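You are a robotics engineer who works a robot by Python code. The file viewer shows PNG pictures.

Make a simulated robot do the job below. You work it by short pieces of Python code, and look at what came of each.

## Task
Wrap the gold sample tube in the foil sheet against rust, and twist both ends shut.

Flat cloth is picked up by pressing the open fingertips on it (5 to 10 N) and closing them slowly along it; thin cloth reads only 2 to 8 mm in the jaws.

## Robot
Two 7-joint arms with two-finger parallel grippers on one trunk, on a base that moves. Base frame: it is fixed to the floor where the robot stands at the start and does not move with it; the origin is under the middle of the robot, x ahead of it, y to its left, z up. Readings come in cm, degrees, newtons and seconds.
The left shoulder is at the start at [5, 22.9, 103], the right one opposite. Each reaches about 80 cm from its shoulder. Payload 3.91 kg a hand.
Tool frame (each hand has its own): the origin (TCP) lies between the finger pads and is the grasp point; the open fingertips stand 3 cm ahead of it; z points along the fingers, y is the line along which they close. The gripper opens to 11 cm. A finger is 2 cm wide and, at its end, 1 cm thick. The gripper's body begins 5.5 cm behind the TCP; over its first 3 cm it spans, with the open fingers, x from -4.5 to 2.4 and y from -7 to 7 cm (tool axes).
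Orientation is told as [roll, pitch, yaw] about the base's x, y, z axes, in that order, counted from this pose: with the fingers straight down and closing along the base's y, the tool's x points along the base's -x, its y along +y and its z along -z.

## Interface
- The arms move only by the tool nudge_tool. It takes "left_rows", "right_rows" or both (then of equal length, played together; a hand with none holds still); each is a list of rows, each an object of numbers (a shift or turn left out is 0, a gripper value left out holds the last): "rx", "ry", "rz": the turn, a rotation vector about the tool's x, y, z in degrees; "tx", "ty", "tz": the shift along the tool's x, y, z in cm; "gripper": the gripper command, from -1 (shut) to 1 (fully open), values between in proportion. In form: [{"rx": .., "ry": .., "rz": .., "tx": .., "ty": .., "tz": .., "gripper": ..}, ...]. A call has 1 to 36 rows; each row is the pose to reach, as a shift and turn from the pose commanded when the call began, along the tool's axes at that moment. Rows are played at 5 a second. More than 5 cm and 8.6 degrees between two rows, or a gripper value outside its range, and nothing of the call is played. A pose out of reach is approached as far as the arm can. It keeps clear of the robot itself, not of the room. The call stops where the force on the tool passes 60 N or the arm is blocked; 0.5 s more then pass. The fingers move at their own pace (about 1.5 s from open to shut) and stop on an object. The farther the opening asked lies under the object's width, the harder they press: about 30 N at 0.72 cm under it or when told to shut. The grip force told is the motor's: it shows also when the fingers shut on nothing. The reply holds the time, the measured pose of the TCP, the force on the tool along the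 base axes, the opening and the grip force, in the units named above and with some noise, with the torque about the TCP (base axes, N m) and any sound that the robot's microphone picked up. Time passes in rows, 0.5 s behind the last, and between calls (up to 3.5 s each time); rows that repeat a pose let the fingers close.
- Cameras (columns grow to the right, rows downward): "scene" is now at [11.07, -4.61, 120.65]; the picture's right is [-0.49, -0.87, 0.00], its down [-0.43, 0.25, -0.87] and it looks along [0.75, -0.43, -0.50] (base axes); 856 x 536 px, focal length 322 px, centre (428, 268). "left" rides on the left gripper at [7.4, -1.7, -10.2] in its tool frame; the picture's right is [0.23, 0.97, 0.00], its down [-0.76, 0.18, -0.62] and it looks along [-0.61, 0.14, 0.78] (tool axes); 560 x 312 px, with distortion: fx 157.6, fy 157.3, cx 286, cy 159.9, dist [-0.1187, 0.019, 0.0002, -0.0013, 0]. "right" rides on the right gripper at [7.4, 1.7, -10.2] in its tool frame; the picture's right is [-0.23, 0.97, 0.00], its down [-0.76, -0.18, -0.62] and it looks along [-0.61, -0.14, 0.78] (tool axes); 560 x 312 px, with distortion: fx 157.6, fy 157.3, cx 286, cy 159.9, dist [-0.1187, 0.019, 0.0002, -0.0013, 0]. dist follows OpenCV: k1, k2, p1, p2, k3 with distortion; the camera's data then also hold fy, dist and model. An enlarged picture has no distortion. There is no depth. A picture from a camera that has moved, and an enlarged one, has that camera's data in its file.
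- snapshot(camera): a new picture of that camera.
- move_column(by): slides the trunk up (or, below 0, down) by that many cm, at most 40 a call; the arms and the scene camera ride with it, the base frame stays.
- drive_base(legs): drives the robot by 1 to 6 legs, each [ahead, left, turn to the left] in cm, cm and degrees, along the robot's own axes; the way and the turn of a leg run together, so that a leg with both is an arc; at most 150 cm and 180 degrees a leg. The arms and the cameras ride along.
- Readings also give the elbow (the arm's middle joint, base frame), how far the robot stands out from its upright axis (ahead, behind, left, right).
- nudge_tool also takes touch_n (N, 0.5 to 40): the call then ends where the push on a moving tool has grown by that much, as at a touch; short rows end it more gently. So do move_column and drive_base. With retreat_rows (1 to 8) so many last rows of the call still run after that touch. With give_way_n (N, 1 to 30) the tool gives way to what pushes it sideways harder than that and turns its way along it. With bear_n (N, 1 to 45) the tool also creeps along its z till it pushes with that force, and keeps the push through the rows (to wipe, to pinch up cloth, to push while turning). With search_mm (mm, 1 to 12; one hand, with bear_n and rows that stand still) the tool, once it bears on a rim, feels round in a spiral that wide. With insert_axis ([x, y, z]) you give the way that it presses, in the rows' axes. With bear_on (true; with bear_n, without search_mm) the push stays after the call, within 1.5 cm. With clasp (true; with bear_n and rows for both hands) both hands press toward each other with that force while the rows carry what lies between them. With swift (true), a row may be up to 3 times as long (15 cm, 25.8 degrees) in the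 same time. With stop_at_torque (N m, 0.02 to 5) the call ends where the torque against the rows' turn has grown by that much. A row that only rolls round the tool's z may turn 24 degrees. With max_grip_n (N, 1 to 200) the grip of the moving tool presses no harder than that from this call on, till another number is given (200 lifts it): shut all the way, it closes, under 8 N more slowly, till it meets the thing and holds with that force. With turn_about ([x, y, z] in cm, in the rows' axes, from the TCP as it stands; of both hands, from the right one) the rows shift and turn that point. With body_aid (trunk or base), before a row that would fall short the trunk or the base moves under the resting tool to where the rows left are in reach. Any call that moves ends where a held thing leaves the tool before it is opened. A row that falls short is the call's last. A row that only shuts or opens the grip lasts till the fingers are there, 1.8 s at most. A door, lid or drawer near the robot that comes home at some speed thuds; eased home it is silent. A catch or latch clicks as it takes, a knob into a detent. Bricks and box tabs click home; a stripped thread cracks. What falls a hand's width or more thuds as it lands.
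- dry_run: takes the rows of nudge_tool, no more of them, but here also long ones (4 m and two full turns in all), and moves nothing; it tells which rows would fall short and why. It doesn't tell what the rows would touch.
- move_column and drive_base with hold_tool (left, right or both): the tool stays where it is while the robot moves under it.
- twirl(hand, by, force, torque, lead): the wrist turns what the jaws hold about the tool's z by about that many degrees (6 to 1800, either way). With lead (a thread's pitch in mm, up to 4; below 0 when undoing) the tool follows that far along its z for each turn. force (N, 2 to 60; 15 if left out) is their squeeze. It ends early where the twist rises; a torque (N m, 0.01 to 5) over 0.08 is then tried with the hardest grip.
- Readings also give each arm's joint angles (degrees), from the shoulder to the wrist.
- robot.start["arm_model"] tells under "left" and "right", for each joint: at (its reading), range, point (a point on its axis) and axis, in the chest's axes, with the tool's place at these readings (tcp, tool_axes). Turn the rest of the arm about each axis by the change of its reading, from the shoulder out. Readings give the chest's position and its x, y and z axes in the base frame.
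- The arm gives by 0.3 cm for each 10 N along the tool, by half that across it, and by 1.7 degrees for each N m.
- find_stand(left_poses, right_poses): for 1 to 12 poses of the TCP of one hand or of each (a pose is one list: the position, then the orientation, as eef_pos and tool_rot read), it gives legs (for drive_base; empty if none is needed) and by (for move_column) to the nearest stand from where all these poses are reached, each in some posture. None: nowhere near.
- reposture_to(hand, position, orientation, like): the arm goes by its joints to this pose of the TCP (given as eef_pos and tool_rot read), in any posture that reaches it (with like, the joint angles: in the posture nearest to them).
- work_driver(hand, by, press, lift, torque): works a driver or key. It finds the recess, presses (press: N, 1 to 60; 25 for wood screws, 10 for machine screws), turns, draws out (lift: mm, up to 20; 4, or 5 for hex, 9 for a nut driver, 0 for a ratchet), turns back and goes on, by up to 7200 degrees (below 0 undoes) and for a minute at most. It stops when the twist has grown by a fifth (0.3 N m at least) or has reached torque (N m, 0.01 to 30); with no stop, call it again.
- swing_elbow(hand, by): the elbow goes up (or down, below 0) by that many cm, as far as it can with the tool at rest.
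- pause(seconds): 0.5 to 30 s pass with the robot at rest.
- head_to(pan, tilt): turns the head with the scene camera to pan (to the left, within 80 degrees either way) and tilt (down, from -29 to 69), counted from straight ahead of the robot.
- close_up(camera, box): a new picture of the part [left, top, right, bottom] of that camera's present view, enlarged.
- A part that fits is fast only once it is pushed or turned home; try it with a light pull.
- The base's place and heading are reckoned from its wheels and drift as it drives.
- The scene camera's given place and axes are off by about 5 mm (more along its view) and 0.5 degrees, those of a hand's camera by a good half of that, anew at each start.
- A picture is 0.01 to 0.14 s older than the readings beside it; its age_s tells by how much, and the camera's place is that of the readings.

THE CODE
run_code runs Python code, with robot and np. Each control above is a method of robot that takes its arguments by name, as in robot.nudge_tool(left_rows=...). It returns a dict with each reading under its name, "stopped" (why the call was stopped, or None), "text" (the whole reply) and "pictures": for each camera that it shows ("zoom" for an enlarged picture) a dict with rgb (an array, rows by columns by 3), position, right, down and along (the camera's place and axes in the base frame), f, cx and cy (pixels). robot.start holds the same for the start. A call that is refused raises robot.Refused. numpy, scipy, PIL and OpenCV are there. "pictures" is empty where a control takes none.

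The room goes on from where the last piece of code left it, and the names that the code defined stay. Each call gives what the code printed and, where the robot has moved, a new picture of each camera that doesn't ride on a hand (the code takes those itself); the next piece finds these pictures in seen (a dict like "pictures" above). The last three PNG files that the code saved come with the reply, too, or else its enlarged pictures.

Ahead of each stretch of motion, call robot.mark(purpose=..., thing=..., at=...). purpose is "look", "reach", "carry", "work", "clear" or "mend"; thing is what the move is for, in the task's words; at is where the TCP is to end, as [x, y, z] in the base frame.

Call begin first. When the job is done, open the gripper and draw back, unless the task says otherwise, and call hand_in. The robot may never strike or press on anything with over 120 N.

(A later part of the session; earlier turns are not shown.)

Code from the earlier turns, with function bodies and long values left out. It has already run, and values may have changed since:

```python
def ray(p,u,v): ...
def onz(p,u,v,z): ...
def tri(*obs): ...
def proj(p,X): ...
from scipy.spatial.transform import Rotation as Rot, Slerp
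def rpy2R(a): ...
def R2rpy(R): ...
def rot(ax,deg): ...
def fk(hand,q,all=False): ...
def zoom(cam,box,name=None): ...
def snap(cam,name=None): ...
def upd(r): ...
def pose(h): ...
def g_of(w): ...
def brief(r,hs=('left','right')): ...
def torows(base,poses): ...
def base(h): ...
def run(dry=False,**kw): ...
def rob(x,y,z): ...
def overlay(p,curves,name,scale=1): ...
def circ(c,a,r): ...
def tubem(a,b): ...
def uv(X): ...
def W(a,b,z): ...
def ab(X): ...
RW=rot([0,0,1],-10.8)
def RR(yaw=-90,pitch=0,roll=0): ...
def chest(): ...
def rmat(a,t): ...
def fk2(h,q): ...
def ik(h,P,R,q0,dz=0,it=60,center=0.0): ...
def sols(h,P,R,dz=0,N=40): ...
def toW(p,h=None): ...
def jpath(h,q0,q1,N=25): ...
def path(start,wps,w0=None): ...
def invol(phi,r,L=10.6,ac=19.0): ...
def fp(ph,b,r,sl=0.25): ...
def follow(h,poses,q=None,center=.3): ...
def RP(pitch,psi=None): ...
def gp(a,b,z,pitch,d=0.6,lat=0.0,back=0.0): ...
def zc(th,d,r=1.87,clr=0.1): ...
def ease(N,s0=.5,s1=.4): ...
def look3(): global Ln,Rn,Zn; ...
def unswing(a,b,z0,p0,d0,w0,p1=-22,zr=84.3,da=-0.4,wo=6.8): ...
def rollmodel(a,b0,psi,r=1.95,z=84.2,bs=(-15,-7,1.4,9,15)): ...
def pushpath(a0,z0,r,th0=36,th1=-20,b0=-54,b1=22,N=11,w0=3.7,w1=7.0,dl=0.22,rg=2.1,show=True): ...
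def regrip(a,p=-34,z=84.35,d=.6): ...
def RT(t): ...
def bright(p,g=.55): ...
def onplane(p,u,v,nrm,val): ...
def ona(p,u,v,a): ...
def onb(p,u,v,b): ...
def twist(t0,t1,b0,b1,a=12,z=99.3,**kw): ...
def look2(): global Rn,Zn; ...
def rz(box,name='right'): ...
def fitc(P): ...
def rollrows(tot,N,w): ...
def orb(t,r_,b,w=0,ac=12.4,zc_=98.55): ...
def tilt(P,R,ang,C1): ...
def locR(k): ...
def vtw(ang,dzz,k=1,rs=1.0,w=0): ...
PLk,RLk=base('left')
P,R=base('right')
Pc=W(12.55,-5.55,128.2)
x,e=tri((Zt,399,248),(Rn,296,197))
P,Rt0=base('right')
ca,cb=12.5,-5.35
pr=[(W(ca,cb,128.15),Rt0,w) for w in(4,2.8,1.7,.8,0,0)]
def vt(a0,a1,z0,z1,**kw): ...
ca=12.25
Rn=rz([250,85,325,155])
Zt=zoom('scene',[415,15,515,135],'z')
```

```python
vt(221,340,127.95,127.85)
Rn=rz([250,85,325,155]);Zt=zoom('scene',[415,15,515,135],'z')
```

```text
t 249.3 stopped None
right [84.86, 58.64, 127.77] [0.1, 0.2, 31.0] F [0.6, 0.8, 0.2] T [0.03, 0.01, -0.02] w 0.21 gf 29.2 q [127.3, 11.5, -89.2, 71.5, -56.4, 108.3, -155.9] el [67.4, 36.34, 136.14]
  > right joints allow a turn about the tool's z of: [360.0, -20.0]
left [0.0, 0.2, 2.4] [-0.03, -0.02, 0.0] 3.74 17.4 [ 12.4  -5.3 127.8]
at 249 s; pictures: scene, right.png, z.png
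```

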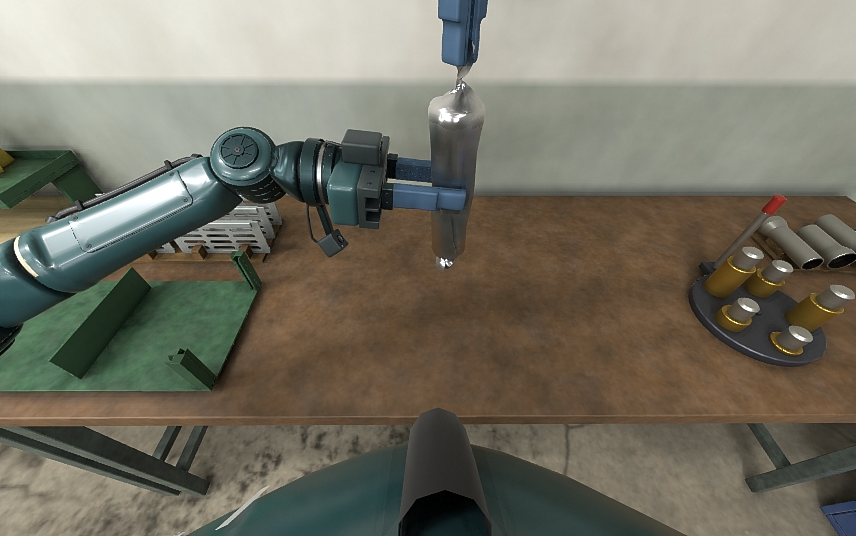

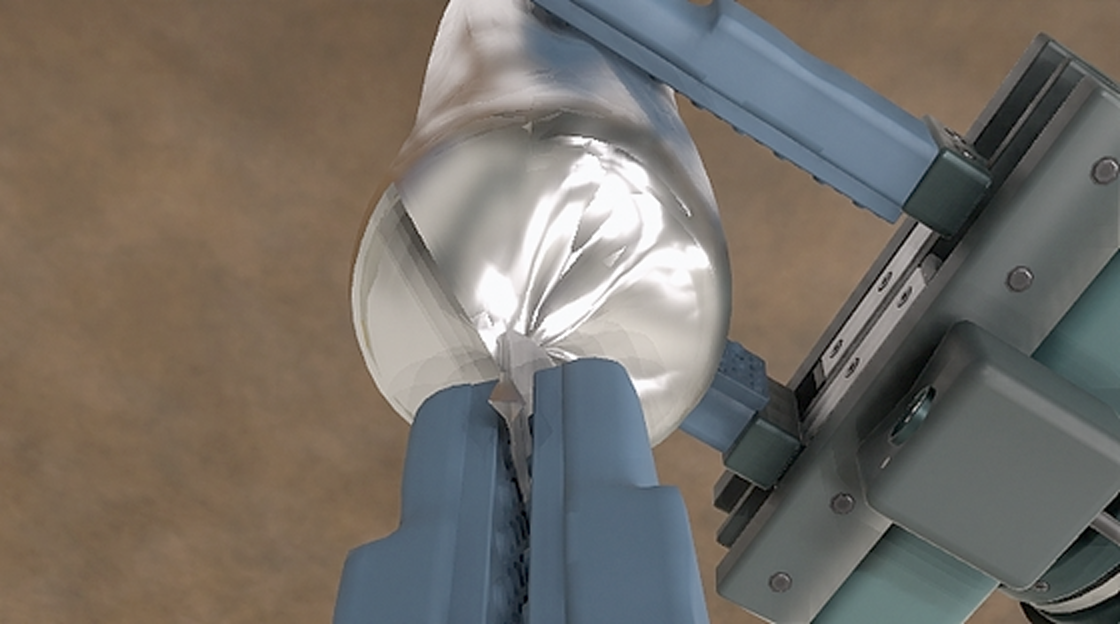

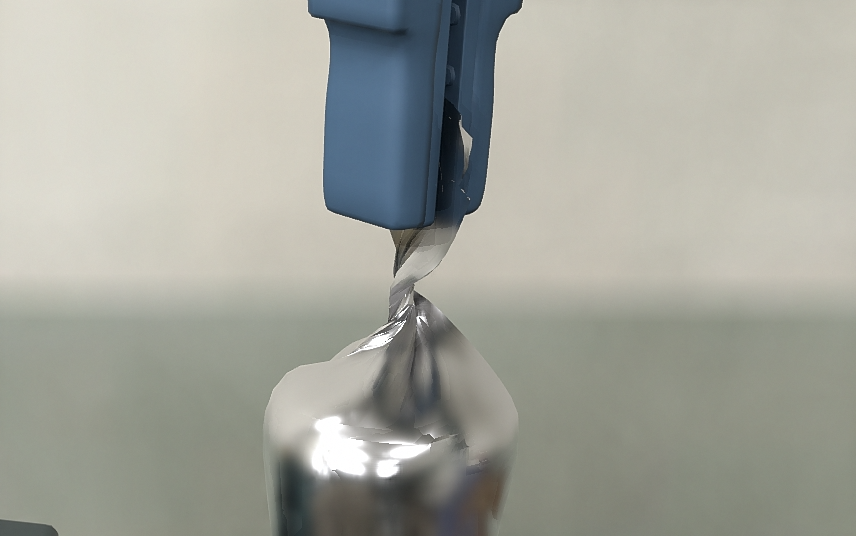

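```python
robot.mark(purpose='clear',thing='twisted foil end',at=list(W(12.3,-5.4,128.5)))
P,R=base('right');PLk,RLk=base('left')
pr=[(P-[0,0,.1],R,.7),(P-[0,0,.1],R,1.6),(P,R,2.8),(P+[0,0,.3],R,4),(P+[0,0,.6],R,5),(P+[0,0,.7],R,6)]
pl=[(PLk-[0,0,d_],RLk,0) for d_ in(0,0,0,.6,1.8,2.6)]
r=run(right=pr,left=pl)
Rn=rz([260,80,315,130]);Zt=zoom('scene',[405,30,515,160],'z');zoom('scene',[380,40,540,310],'z2');
```

```text
t 251.9 stopped None
left [85.11, 60.18, 110.78] [1.4, -84.0, -102.1] F [0.3, 0.7, 0.3] T [0.06, 0.0, -0.01] w 3.74 gf 17.2 q [60.9, 43.6, -63.4, 110.5, 132.7, -34.8, -58.9] el [77.15, 105.6, 107.0]
right [84.75, 58.68, 128.63] [0.3, 0.1, 30.9] F [0.7, -0.2, 0.3] T [0.0, 0.01, 0.01] w 5.94 gf 0.0 q [127.8, 11.1, -88.8, 70.2, -56.3, 109.3, -156.2] el [67.38, 36.94, 136.83]
  > left joints allow a turn about the tool's z of: [130.0, -250.0]
  > right joints allow a turn about the tool's z of: [360.0, -20.0]
at 252 s; pictures: scene, right.png, z.png, z2.png
```

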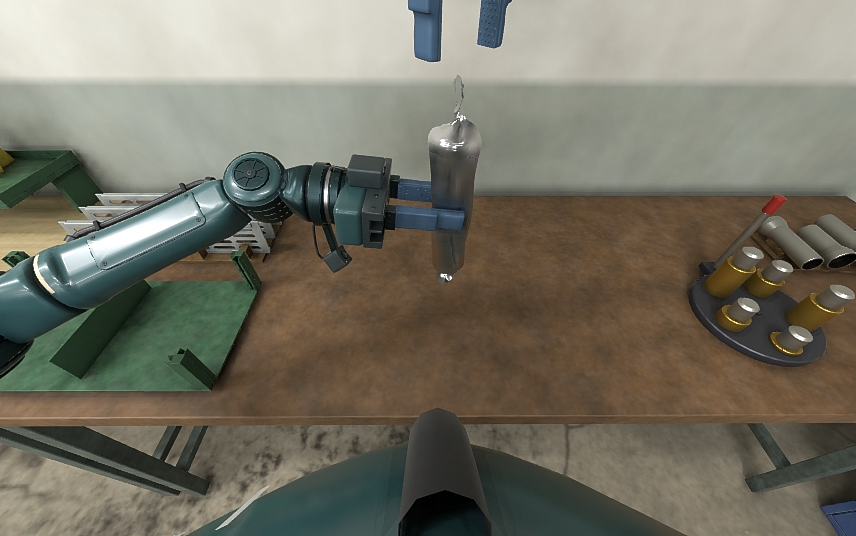

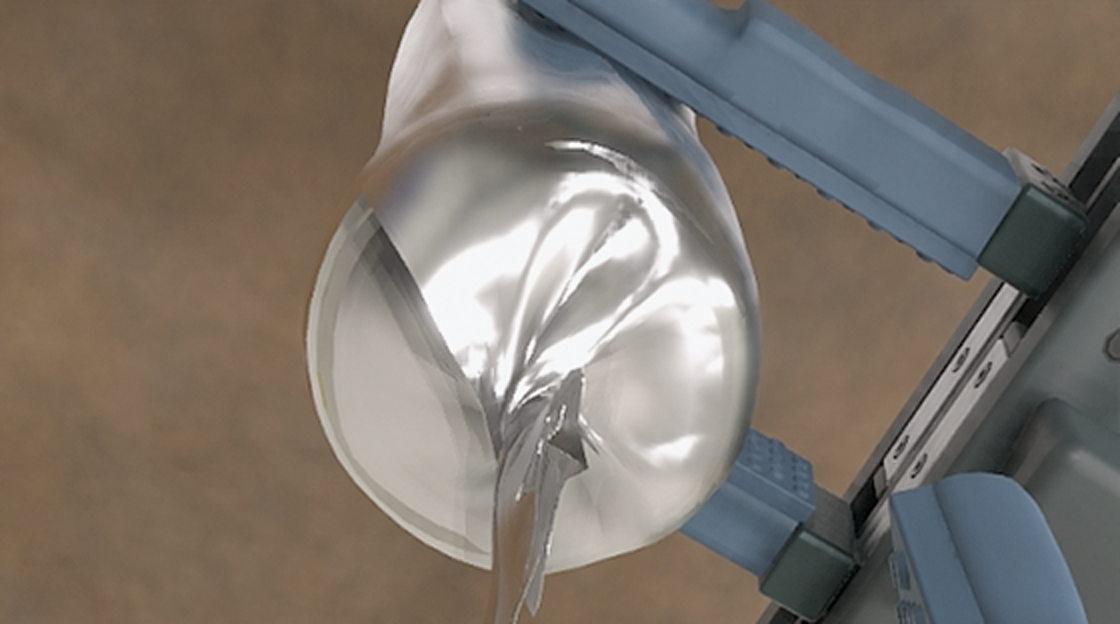

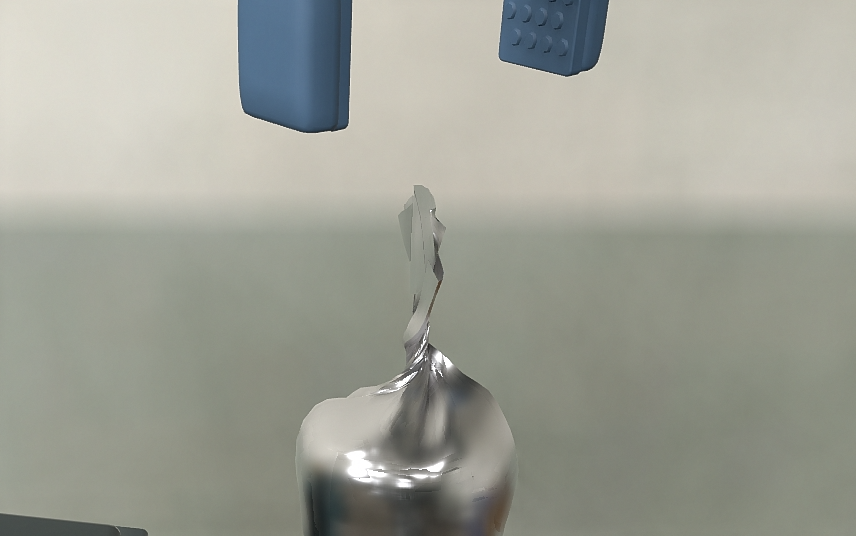

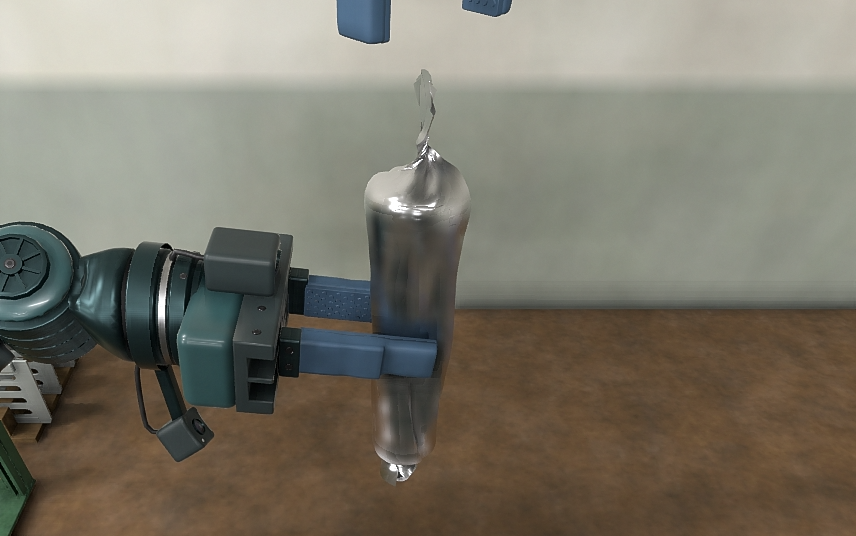

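```python
robot.mark(purpose='carry',thing='wrapped tube',at=list(W(18,0,86.2)))
PLk,RLk=base('left')
Rl=RW@rot([1,0,0],88.3)@RW.T@RLk
print(R2rpy(Rl))
Rm=RW@rot([1,0,0],62)@RW.T@RLk
pl=path(base('left'),[(8,W(14,-1.5,106),Rm,0),(6,W(18,0,93),Rl,0)],0)
pr=path(base('right'),[(14,W(8,-27,118),RR(0),8)],6)
d=run(dry=True,left=pl,right=pr)
if 'every row' in d['text']: r=run(left=pl,right=pr)
Sx=snap('scene');c=proj(Sx,W(18,0,91));print(c)
Zt=zoom('scene',[c[0]-100,c[1]-62,c[0]+100,c[1]+62],'z');snap('left','left');snap('right','right');
```

```text
[   0.     4.3 -100.8]
every row is in reach
t 255.8 stopped None
left [91.33, 62.91, 92.97] [0.2, 4.0, -100.8] F [0.1, 0.1, 0.5] T [-0.01, -0.01, -0.02] w 3.73 gf 16.9 q [94.7, 13.2, -107.7, 83.5, 95.1, -77.8, -21.1] el [83.32, 89.66, 119.97]
right [76.62, 38.16, 118.04] [0.0, -0.1, -10.7] F [0.1, 0.0, -0.1] T [0.0, 0.04, -0.02] w 7.96 gf 0.0 q [127.2, 54.9, -99.0, 110.0, -62.5, 102.8, -123.5] el [54.97, 18.76, 129.5]
  > left joints allow a turn about the tool's z of: [150.0, -210.0]
  > right joints allow a turn about the tool's z of: [310.0, -50.0]
[410.2 283.9]
at 256 s; pictures: scene, z.png, left.png, right.png
```

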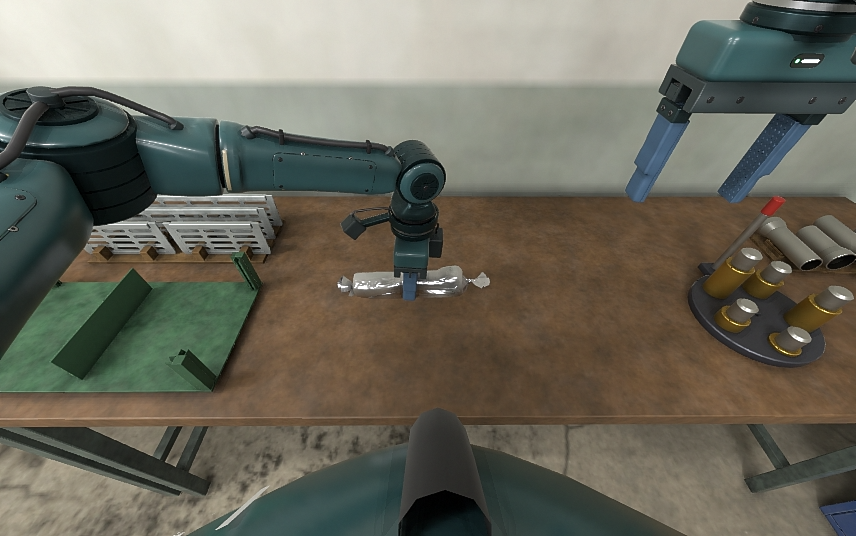

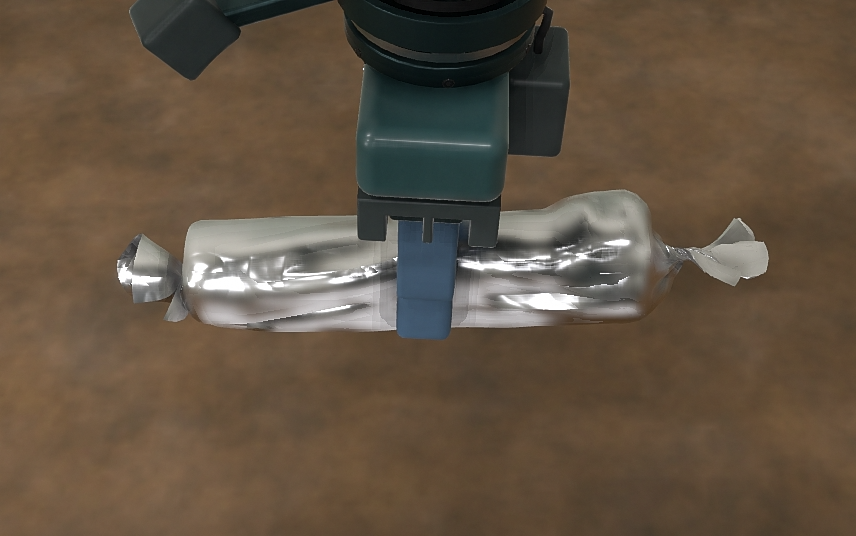

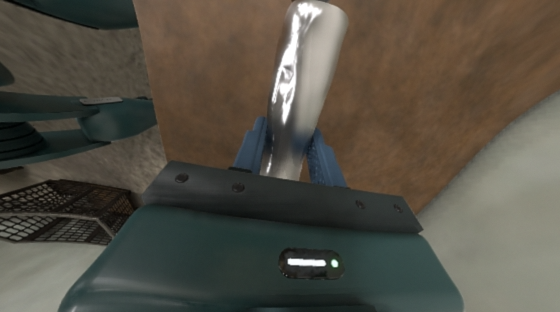

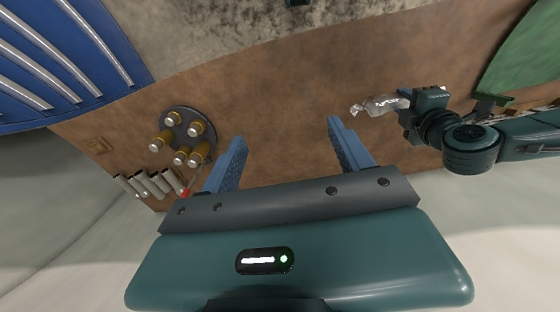

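```python
zoom('scene',[328,266,376,304],'z');zoom('scene',[448,260,498,300],'z2');zoom('right',[340,75,460,140],'z3');
```

```text
at 256 s; pictures: z.png, z2.png, z3.png
```

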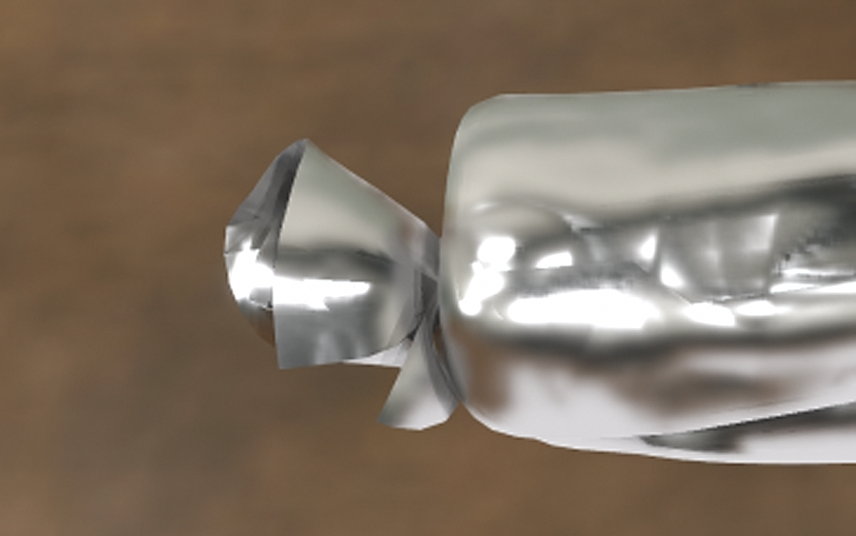

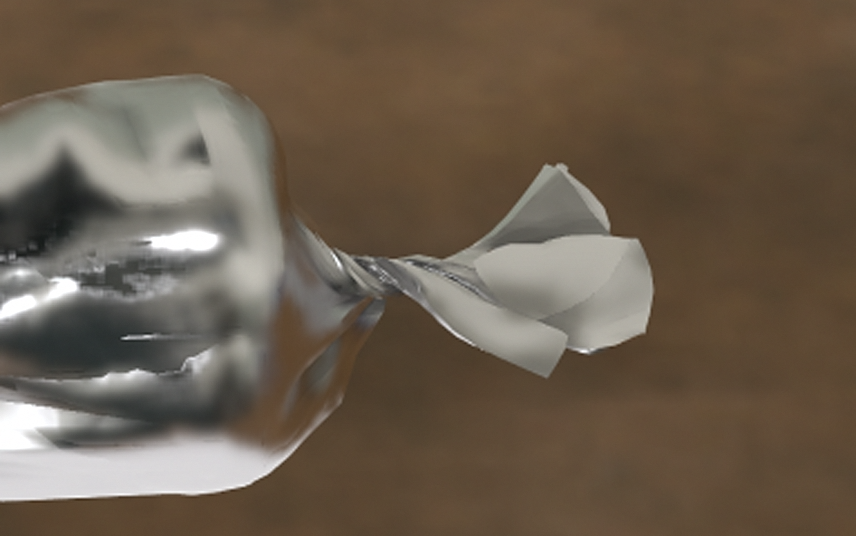

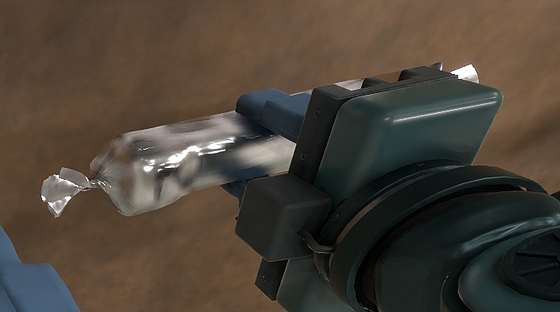

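```python
robot.mark(purpose='mend',thing='foil end at the thin end of the tube',at=list(W(12,-13.8,107)))
PLk,RLk=base('left');N=22
es=ease(N,.6,.5);Pe=W(12,0,109)
Rlev=RW@rot([1,0,0],1.7)@RW.T@RLk
pl=[]
for i,s in enumerate(es):
    k=(i+1)/N;z=1-(1-k)**2
    R=rot([0,0,1],180*k)@Slerp([0,1],Rot.from_matrix([RLk,Rlev]))(k).as_matrix()
    pl.append((PLk+(Pe-PLk)*z,R,0))
pr=path(base('right'),[(N,W(12,-20.5,107),RT(-55),5.5)],8)
d=run(dry=True,left=pl,right=pr)
if 'every row' in d['text']: r=run(left=pl,right=pr,max_grip_n=30)
Sx=snap('scene');c=proj(Sx,W(12,-11,107));print(c)
Zt=zoom('scene',[c[0]-40,c[1]-30,c[0]+40,c[1]+30],'z');Rn=rz([255,80,320,135]);c2=proj(Sx,W(12,0,107));zoom('scene',[c2[0]-130,c2[1]-50,c2[0]+130,c2[1]+50],'z2');
```

```text
every row is in reach
t 260.9 stopped None
left [85.37, 63.88, 109.06] [0.0, 5.8, 79.4] F [-1.2, 0.1, -0.4] T [0.0, 0.06, -0.04] w 3.64 gf 28.3 q [126.5, 19.4, -115.4, 99.9, 125.1, -69.4, 157.5] el [78.3, 94.22, 135.12]
right [81.83, 43.97, 106.97] [90.1, 35.1, -10.7] F [0.2, 0.3, -0.4] T [-0.01, 0.05, 0.03] w 5.54 gf 0.0 q [78.2, 69.6, -95.4, 103.4, 2.6, 56.3, -163.2] el [51.12, 14.91, 114.99]
  > left joints allow a turn about the tool's z of: [340.0, -40.0]
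  > right joints allow a turn about the tool's z of: [350.0, -10.0]
[491.4 234.1]
at 261 s; pictures: scene, z.png, right.png, z2.png
```

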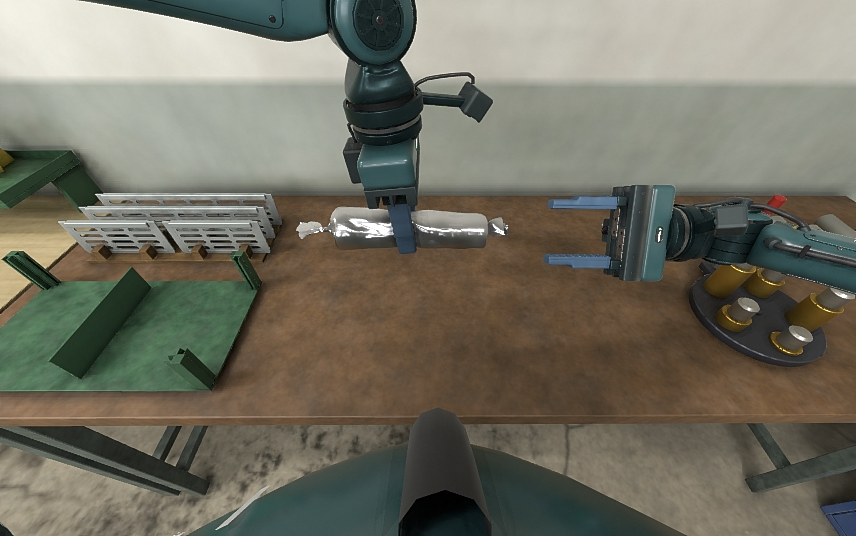

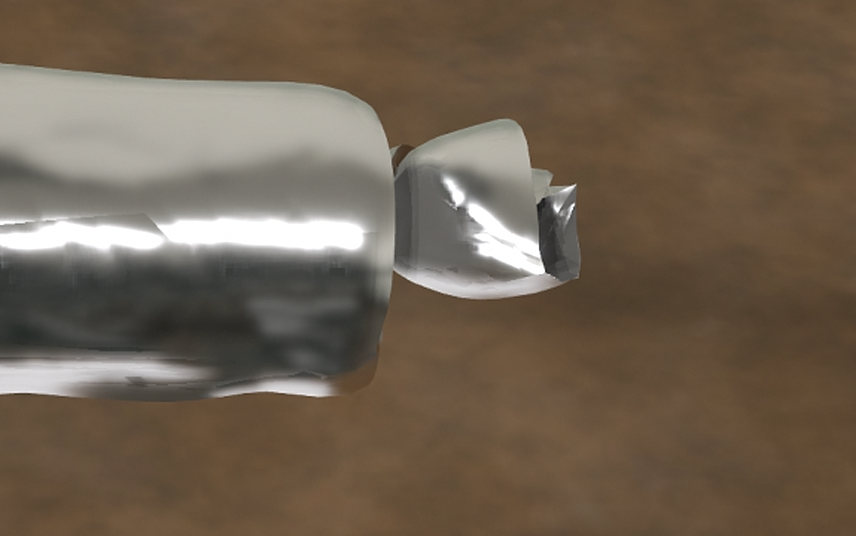

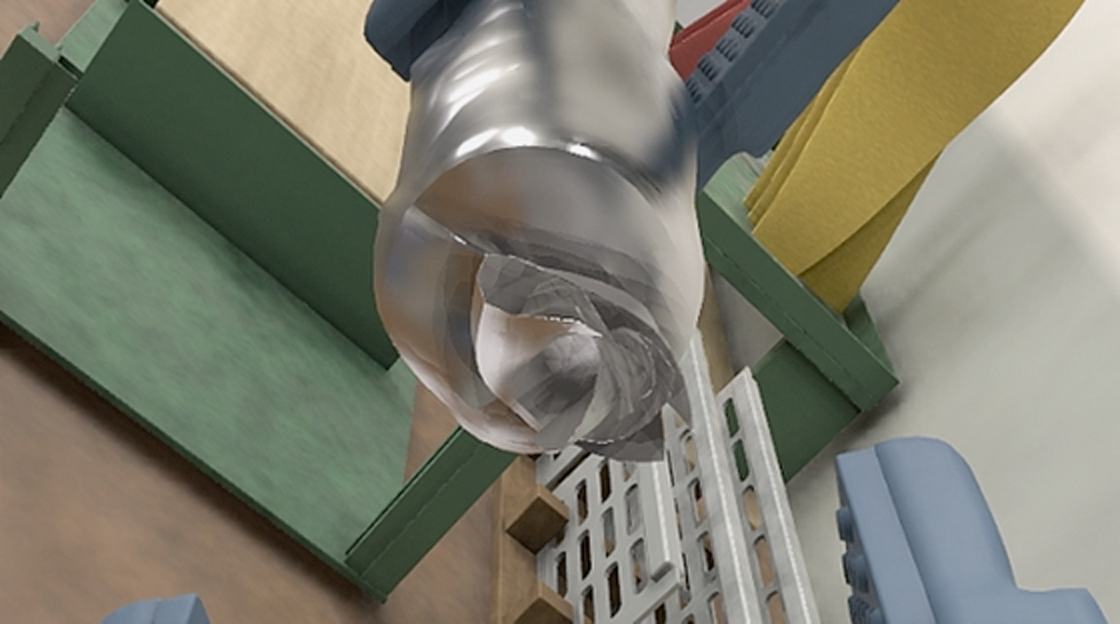

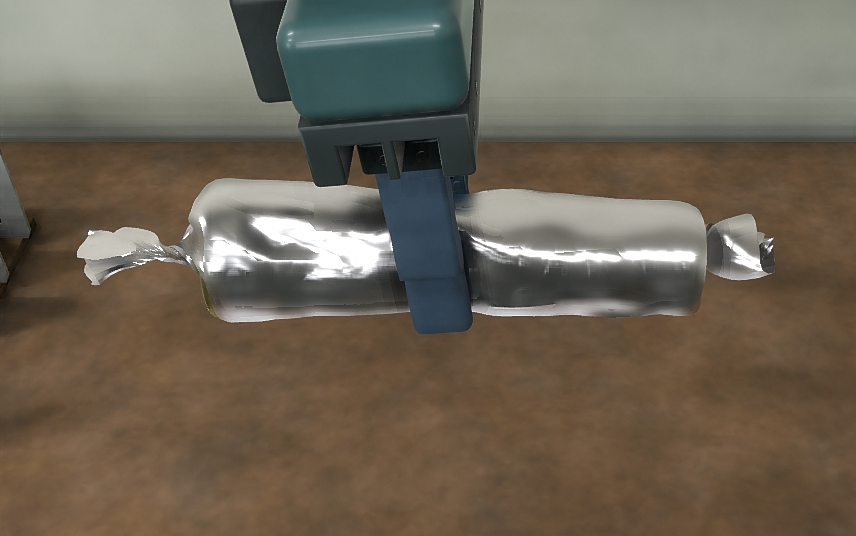

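```python
Sx=snap('scene','sx')
Rx=snap('right','rx')
Lx=snap('left','lx')
```

```text
at 261 s; pictures: sx.png, rx.png, lx.png
```

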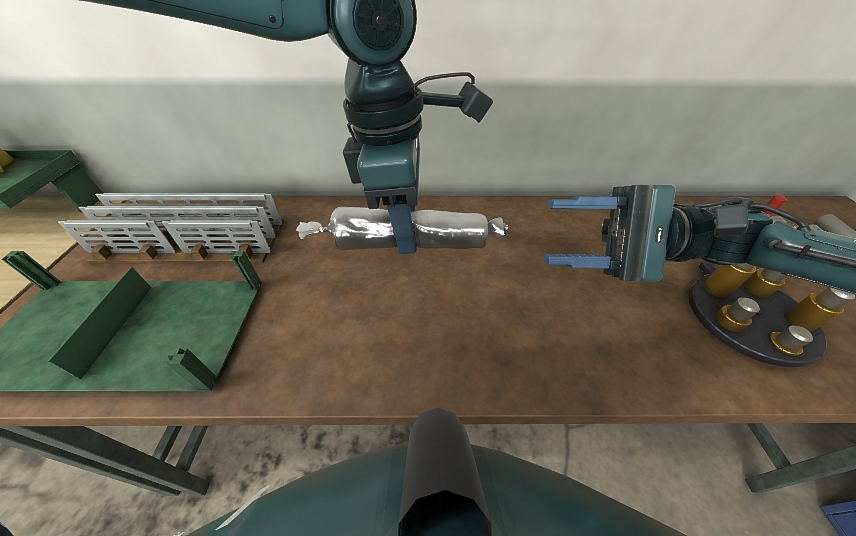

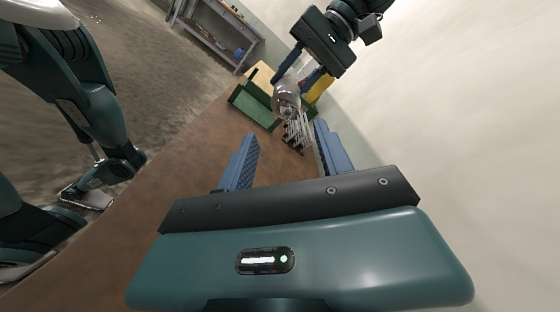

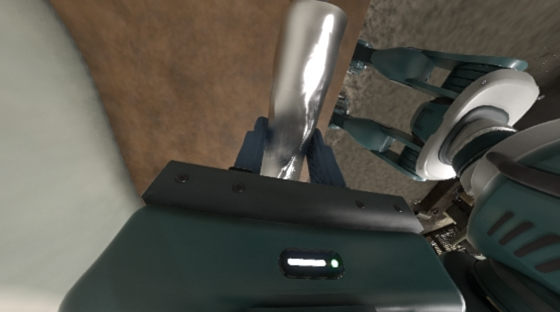

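```python
Zt=zoom('scene',[440,185,584,275],'zt')
Rn=rz([246,70,336,130],'rn')
Zh=zoom('scene',[270,185,414,275],'zh')
print(Zt['rgb'].shape,Rn['rgb'].shape)
print(ab(pose('left')[0]),ab(pose('right')[0]))
```

```text
(536, 856, 3) (312, 560, 3)
[ 11.9  -0.1 109.1] [ 12.1 -20.3 107. ]
at 261 s; pictures: zt.png, rn.png, zh.png
```

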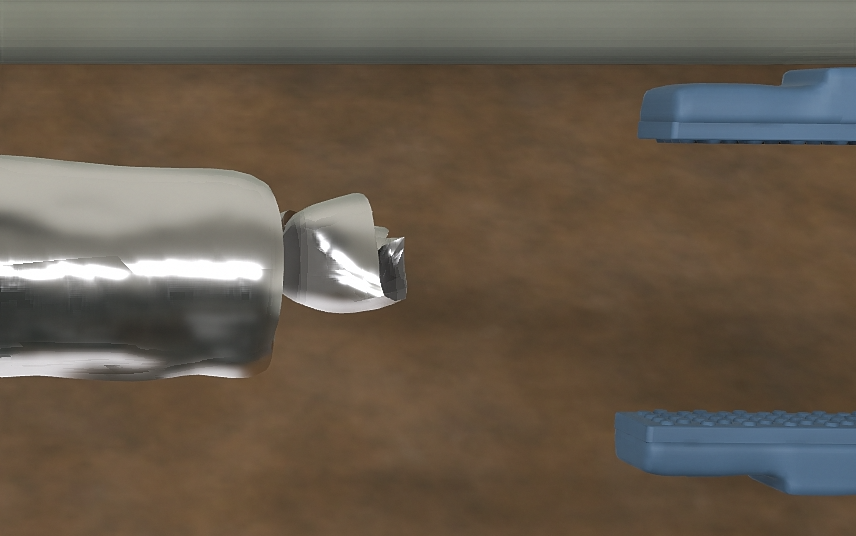

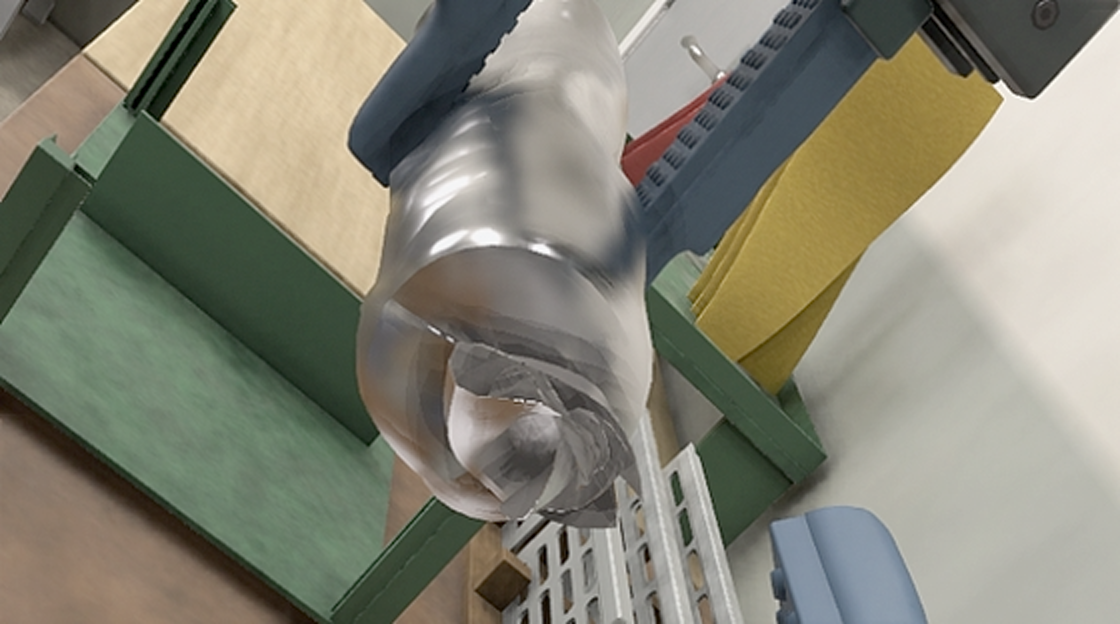

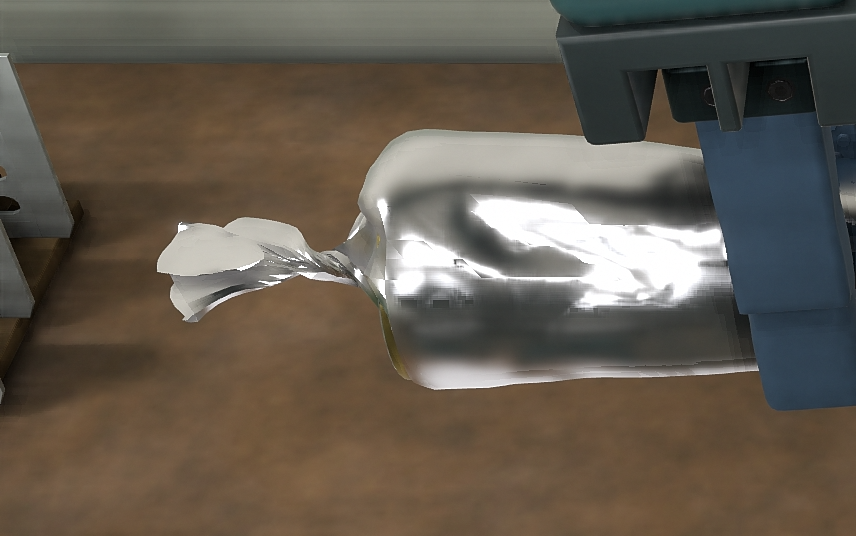

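```python
for nm,(u,v) in dict(sh_top=(262,180),sh_mid=(283,260),sh_bot=(265,375),tuft_top=(360,193),tuft_bot=(340,312),end1=(405,237),end2=(405,298),mid=(375,255)).items():
    print(nm,ona(Zt,u,v,12))
for b in (-10.3,-11.5,-12.5):
    print(b,[onb(Rn,u/2,v/2,b) for u,v in [(490,245),(360,350),(640,400),(480,515),(535,440),(460,345),(450,420),(610,525),(630,450)]])
print(ab(Zt['position']),ab(Rn['position']))
x,e=tri((Zt,375,255),(Rn,540/2,430/2));print(ab(x),e)
x,e=tri((Zt,283,270),(Rn,500/2,380/2));print(ab(x),e)
# right fingertips in scene for bias
P,R=pose('right')
for s in (1,-1):
    for sx in (1,-1):
        X=P+R@np.array([sx,s*2.75,3]);print(s,sx,proj(Zt,X),proj(Rn,X))
```

```text
sh_top [ 12.   -9.7 109.9]
sh_mid [ 12.  -10.4 107.9]
sh_bot [ 12.  -10.5 104.7]
tuft_top [ 12.  -11.7 109.6]
tuft_bot [ 12.  -11.8 106.5]
end1 [ 12.  -12.8 108.5]
end2 [ 12.  -13.1 106.9]
mid [ 12.  -12.3 108. ]
-10.3 [array([ 10.4, -10.3, 108.5]), array([ 10. , -10.3, 106.3]), array([ 13.2, -10.3, 108.3]), array([ 12.7, -10.3, 105.7]), array([ 12.5, -10.3, 107. ]), array([ 10.9, -10.3, 107.3]), array([ 11.5, -10.3, 106.4]), array([ 14.2, -10.3, 106.8]), array([ 13.6, -10.3, 107.8])]
-11.5 [array([ 10.2, -11.5, 108.7]), array([  9.8, -11.5, 106.7]), array([ 12.9, -11.5, 108.6]), array([ 12.4, -11.5, 106.1]), array([ 12.2, -11.5, 107.3]), array([ 10.7, -11.5, 107.6]), array([ 11.2, -11.5, 106.8]), array([ 13.8, -11.5, 107.1]), array([ 13.2, -11.5, 108. ])]
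-12.5 [array([ 10.1, -12.5, 108.9]), array([  9.7, -12.5, 107. ]), array([ 12.6, -12.5, 108.8]), array([ 12.1, -12.5, 106.4]), array([ 12. , -12.5, 107.6]), array([ 10.5, -12.5, 107.8]), array([ 11. , -12.5, 107.1]), array([ 13.4, -12.5, 107.4]), array([ 12.9, -12.5, 108.3])]
[-18.9  -3.2 132.8] [  7.1 -30.6 112.5]
[ 12.  -12.3 107.8] [0.14, 0.14]
[ 11.8 -10.4 107.5] [0.23, 0.23]
1 1 [629.6 157.5] [389.  261.4]
1 -1 [595.9 156. ] [400.7 352. ]
-1 1 [610.7 426.5] [110.5 321.5]
-1 -1 [578.6 412.4] [142.5 403.2]
at 261 s; pictures: none, as the robot has not moved
```

```python
A0,Z0=11.85,107.4
robot.mark(purpose='reach',thing='foil end at the thin end of the tube',at=W(A0,-14.2,Z0).tolist())
pr=path(base('right'),[(7,W(A0,-14.2,Z0),RT(-55),3.4)],5.5)
pr+=[(W(A0,-14.2,Z0),RT(-55),w) for w in (2.4,1.4,0.5,0,0,0,0)]
r=run(right=pr,max_grip_n=200)
print('left',r['left_eef_pos'],r['left_ft_force'],r['left_torque'],r['left_gripper_width'])
Zt=zoom('scene',[440,185,584,275],'zt')
Rn=rz([230,90,350,170],'rn')
```

```text
t 265.2 stopped None
right [82.78, 50.1, 107.54] [90.1, 35.2, -10.6] F [0.6, -0.9, -0.4] T [0.01, -0.04, 0.01] w 0.21 gf 30.4 q [76.7, 63.2, -92.8, 108.1, 2.0, 45.1, -162.2] el [54.29, 16.08, 114.37]
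  > right joints allow a turn about the tool's z of: [360.0, -60.0]
left [85.41, 63.87, 109.07] [-0.3, 1.6, 0.0] [0.03, -0.01, 0.03] 3.64
at 265 s; pictures: scene, zt.png, rn.png
```

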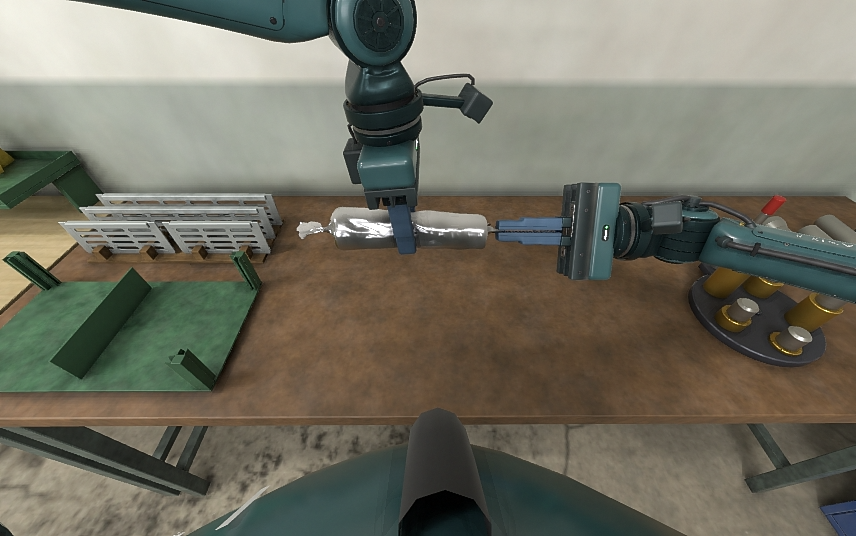

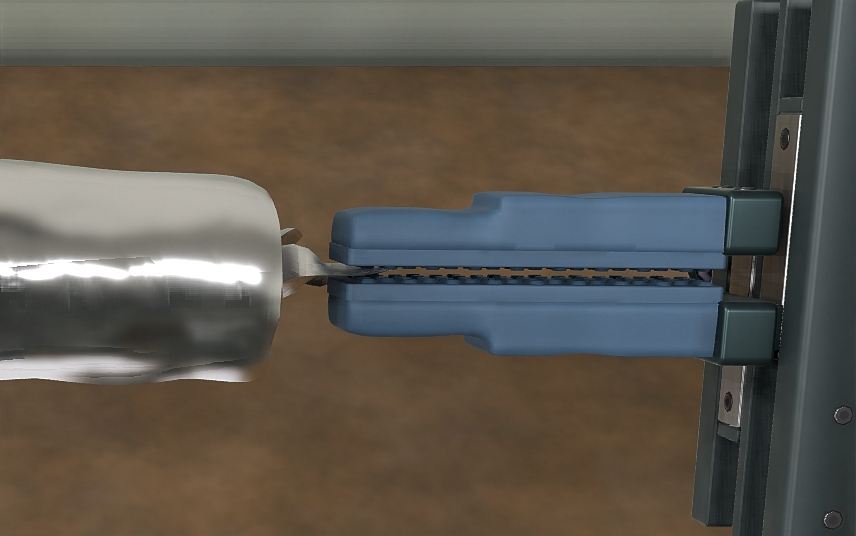

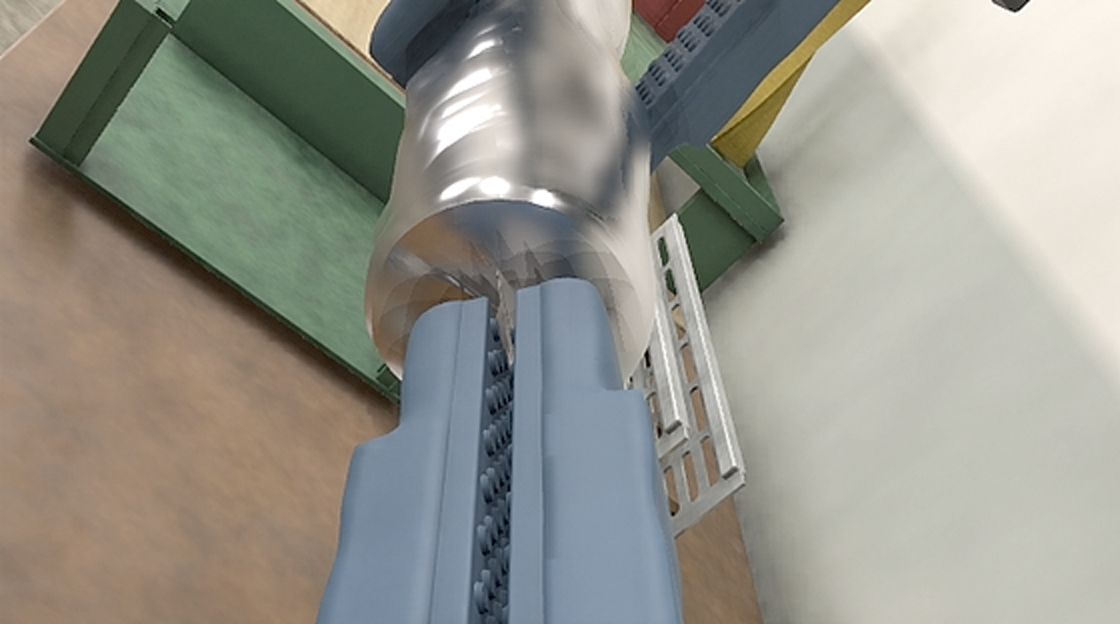

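```python
robot.mark(purpose='work',thing='foil end at the thin end of the tube: twist shut',at=W(A0,-14.55,Z0).tolist())
r=twist(-55,20,-14.2,-14.55,a=A0,z=Z0)
print(np.array(r['right_ft_force'])@RW, np.array(r['left_ft_force'])@RW)
Zt=zoom('scene',[440,185,584,275],'zt')
Rn=rz([230,90,350,170],'rn')
```

```text
t 267.4 stopped None
right [82.71, 49.8, 107.58] [-90.2, 70.1, 169.1] F [3.7, 1.4, 1.2] T [0.01, -0.07, -0.13] w 0.21 gf 30.3 q [89.3, 62.4, -108.6, 107.8, 11.8, 46.5, -95.5] el [55.12, 15.87, 117.06]
  > right joints allow a turn about the tool's z of: [290.0, -140.0]
left [85.22, 63.84, 109.11] [-2.7, -1.3, -0.5] [0.0, 0.08, -0.3] 3.64
[3.4 2.1 1.2] [-2.4 -1.8 -0.5]
at 267 s; pictures: scene, zt.png, rn.png
```

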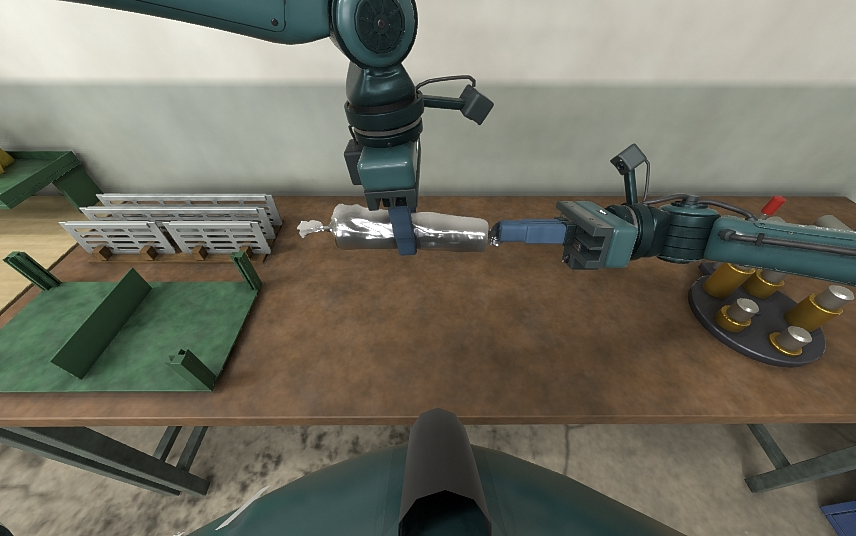

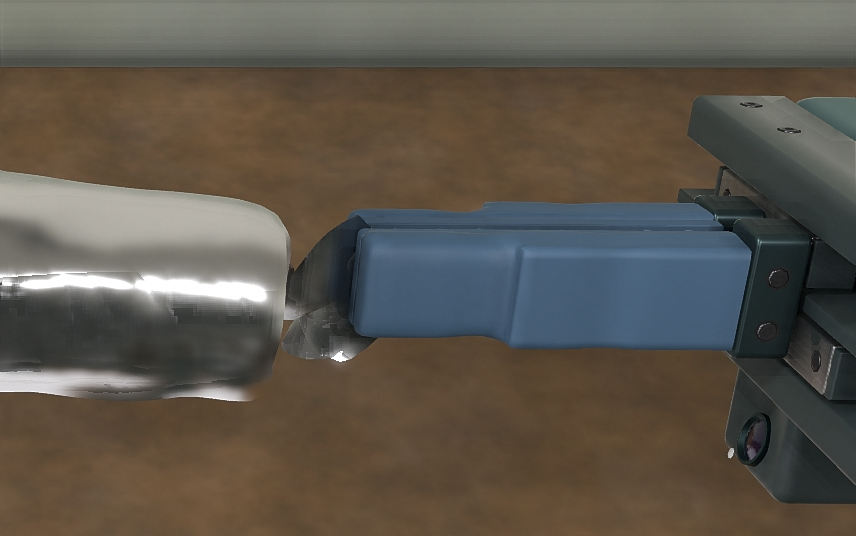

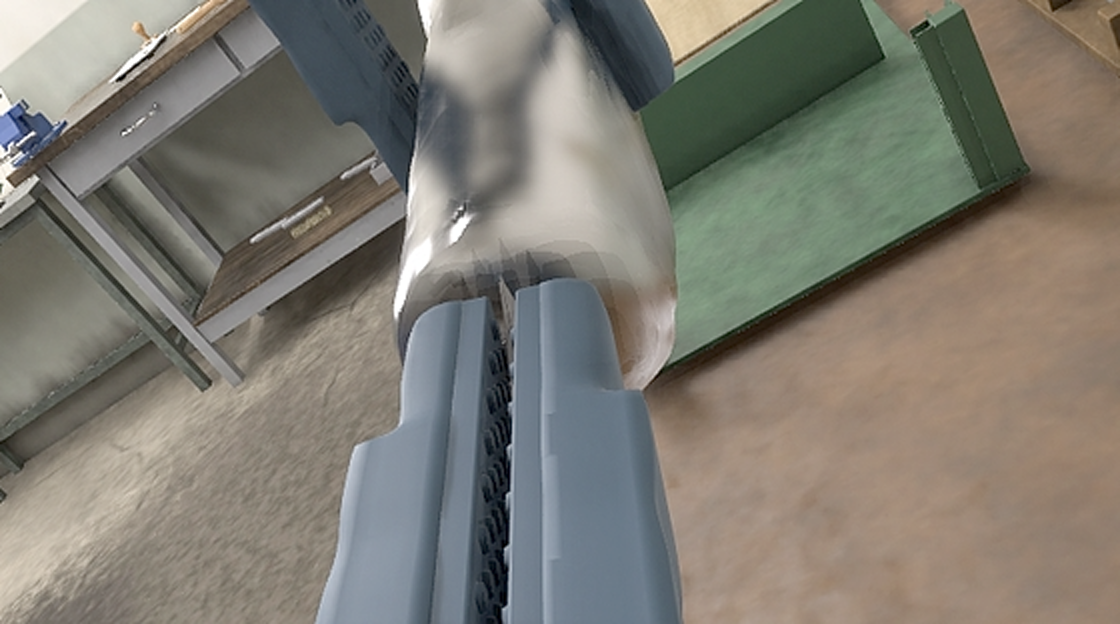

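```python
off=0.45
NK=W(A0,0,Z0)-off*RT(-55)[:,0]; NKa=ab(NK); print(NKa)
def tcp_n(t,b,o=None,nk=None):
    o=off if o is None else o; nk=NKa if nk is None else nk
    return W(nk[0],b,nk[2])+o*RT(t)[:,0]
def twn(t0,t1,b0,b1,**kw):
    N=int(np.ceil(abs(t1-t0)/8.5)); e=base('right')[0]-tcp_n(t0,b0)
    pr=[(tcp_n(t0+(t1-t0)*i/N,b0+(b1-b0)*i/N)+e*max(0,1-i/4),RT(t0+(t1-t0)*i/N),0) for i in range(1,N+1)]
    r=run(right=pr,**kw)
    print('R',(np.array(r['right_ft_force'])@RW).round(1),'L',(np.array(r['left_ft_force'])@RW).round(1),r['left_torque'],r['left_gripper_width']);return r
robot.mark(purpose='work',thing='foil end at the thin end of the tube: twist shut',at=tcp_n(95,-14.7).tolist())
r=twn(20,95,-14.55,-14.7)
Zt=zoom('scene',[440,185,584,275],'zt')
Rn=rz([230,90,350,170],'rn')
```

```text
[ 12.2   0.  107.1]
t 269.5 stopped None
right [83.43, 49.41, 107.12] [-90.3, -5.2, 169.1] F [2.3, 1.9, 0.5] T [-0.02, -0.02, -0.1] w 0.22 gf 29.6 q [100.1, 58.8, -123.3, 106.0, 22.5, 49.3, -29.1] el [56.74, 16.7, 119.46]
  > right joints allow a turn about the tool's z of: [210.0, -210.0]
R [1.9 2.3 0.5] L [-2.  -1.8 -0.1] [-0.06, 0.09, -0.24] 3.64
at 270 s; pictures: scene, zt.png, rn.png
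```

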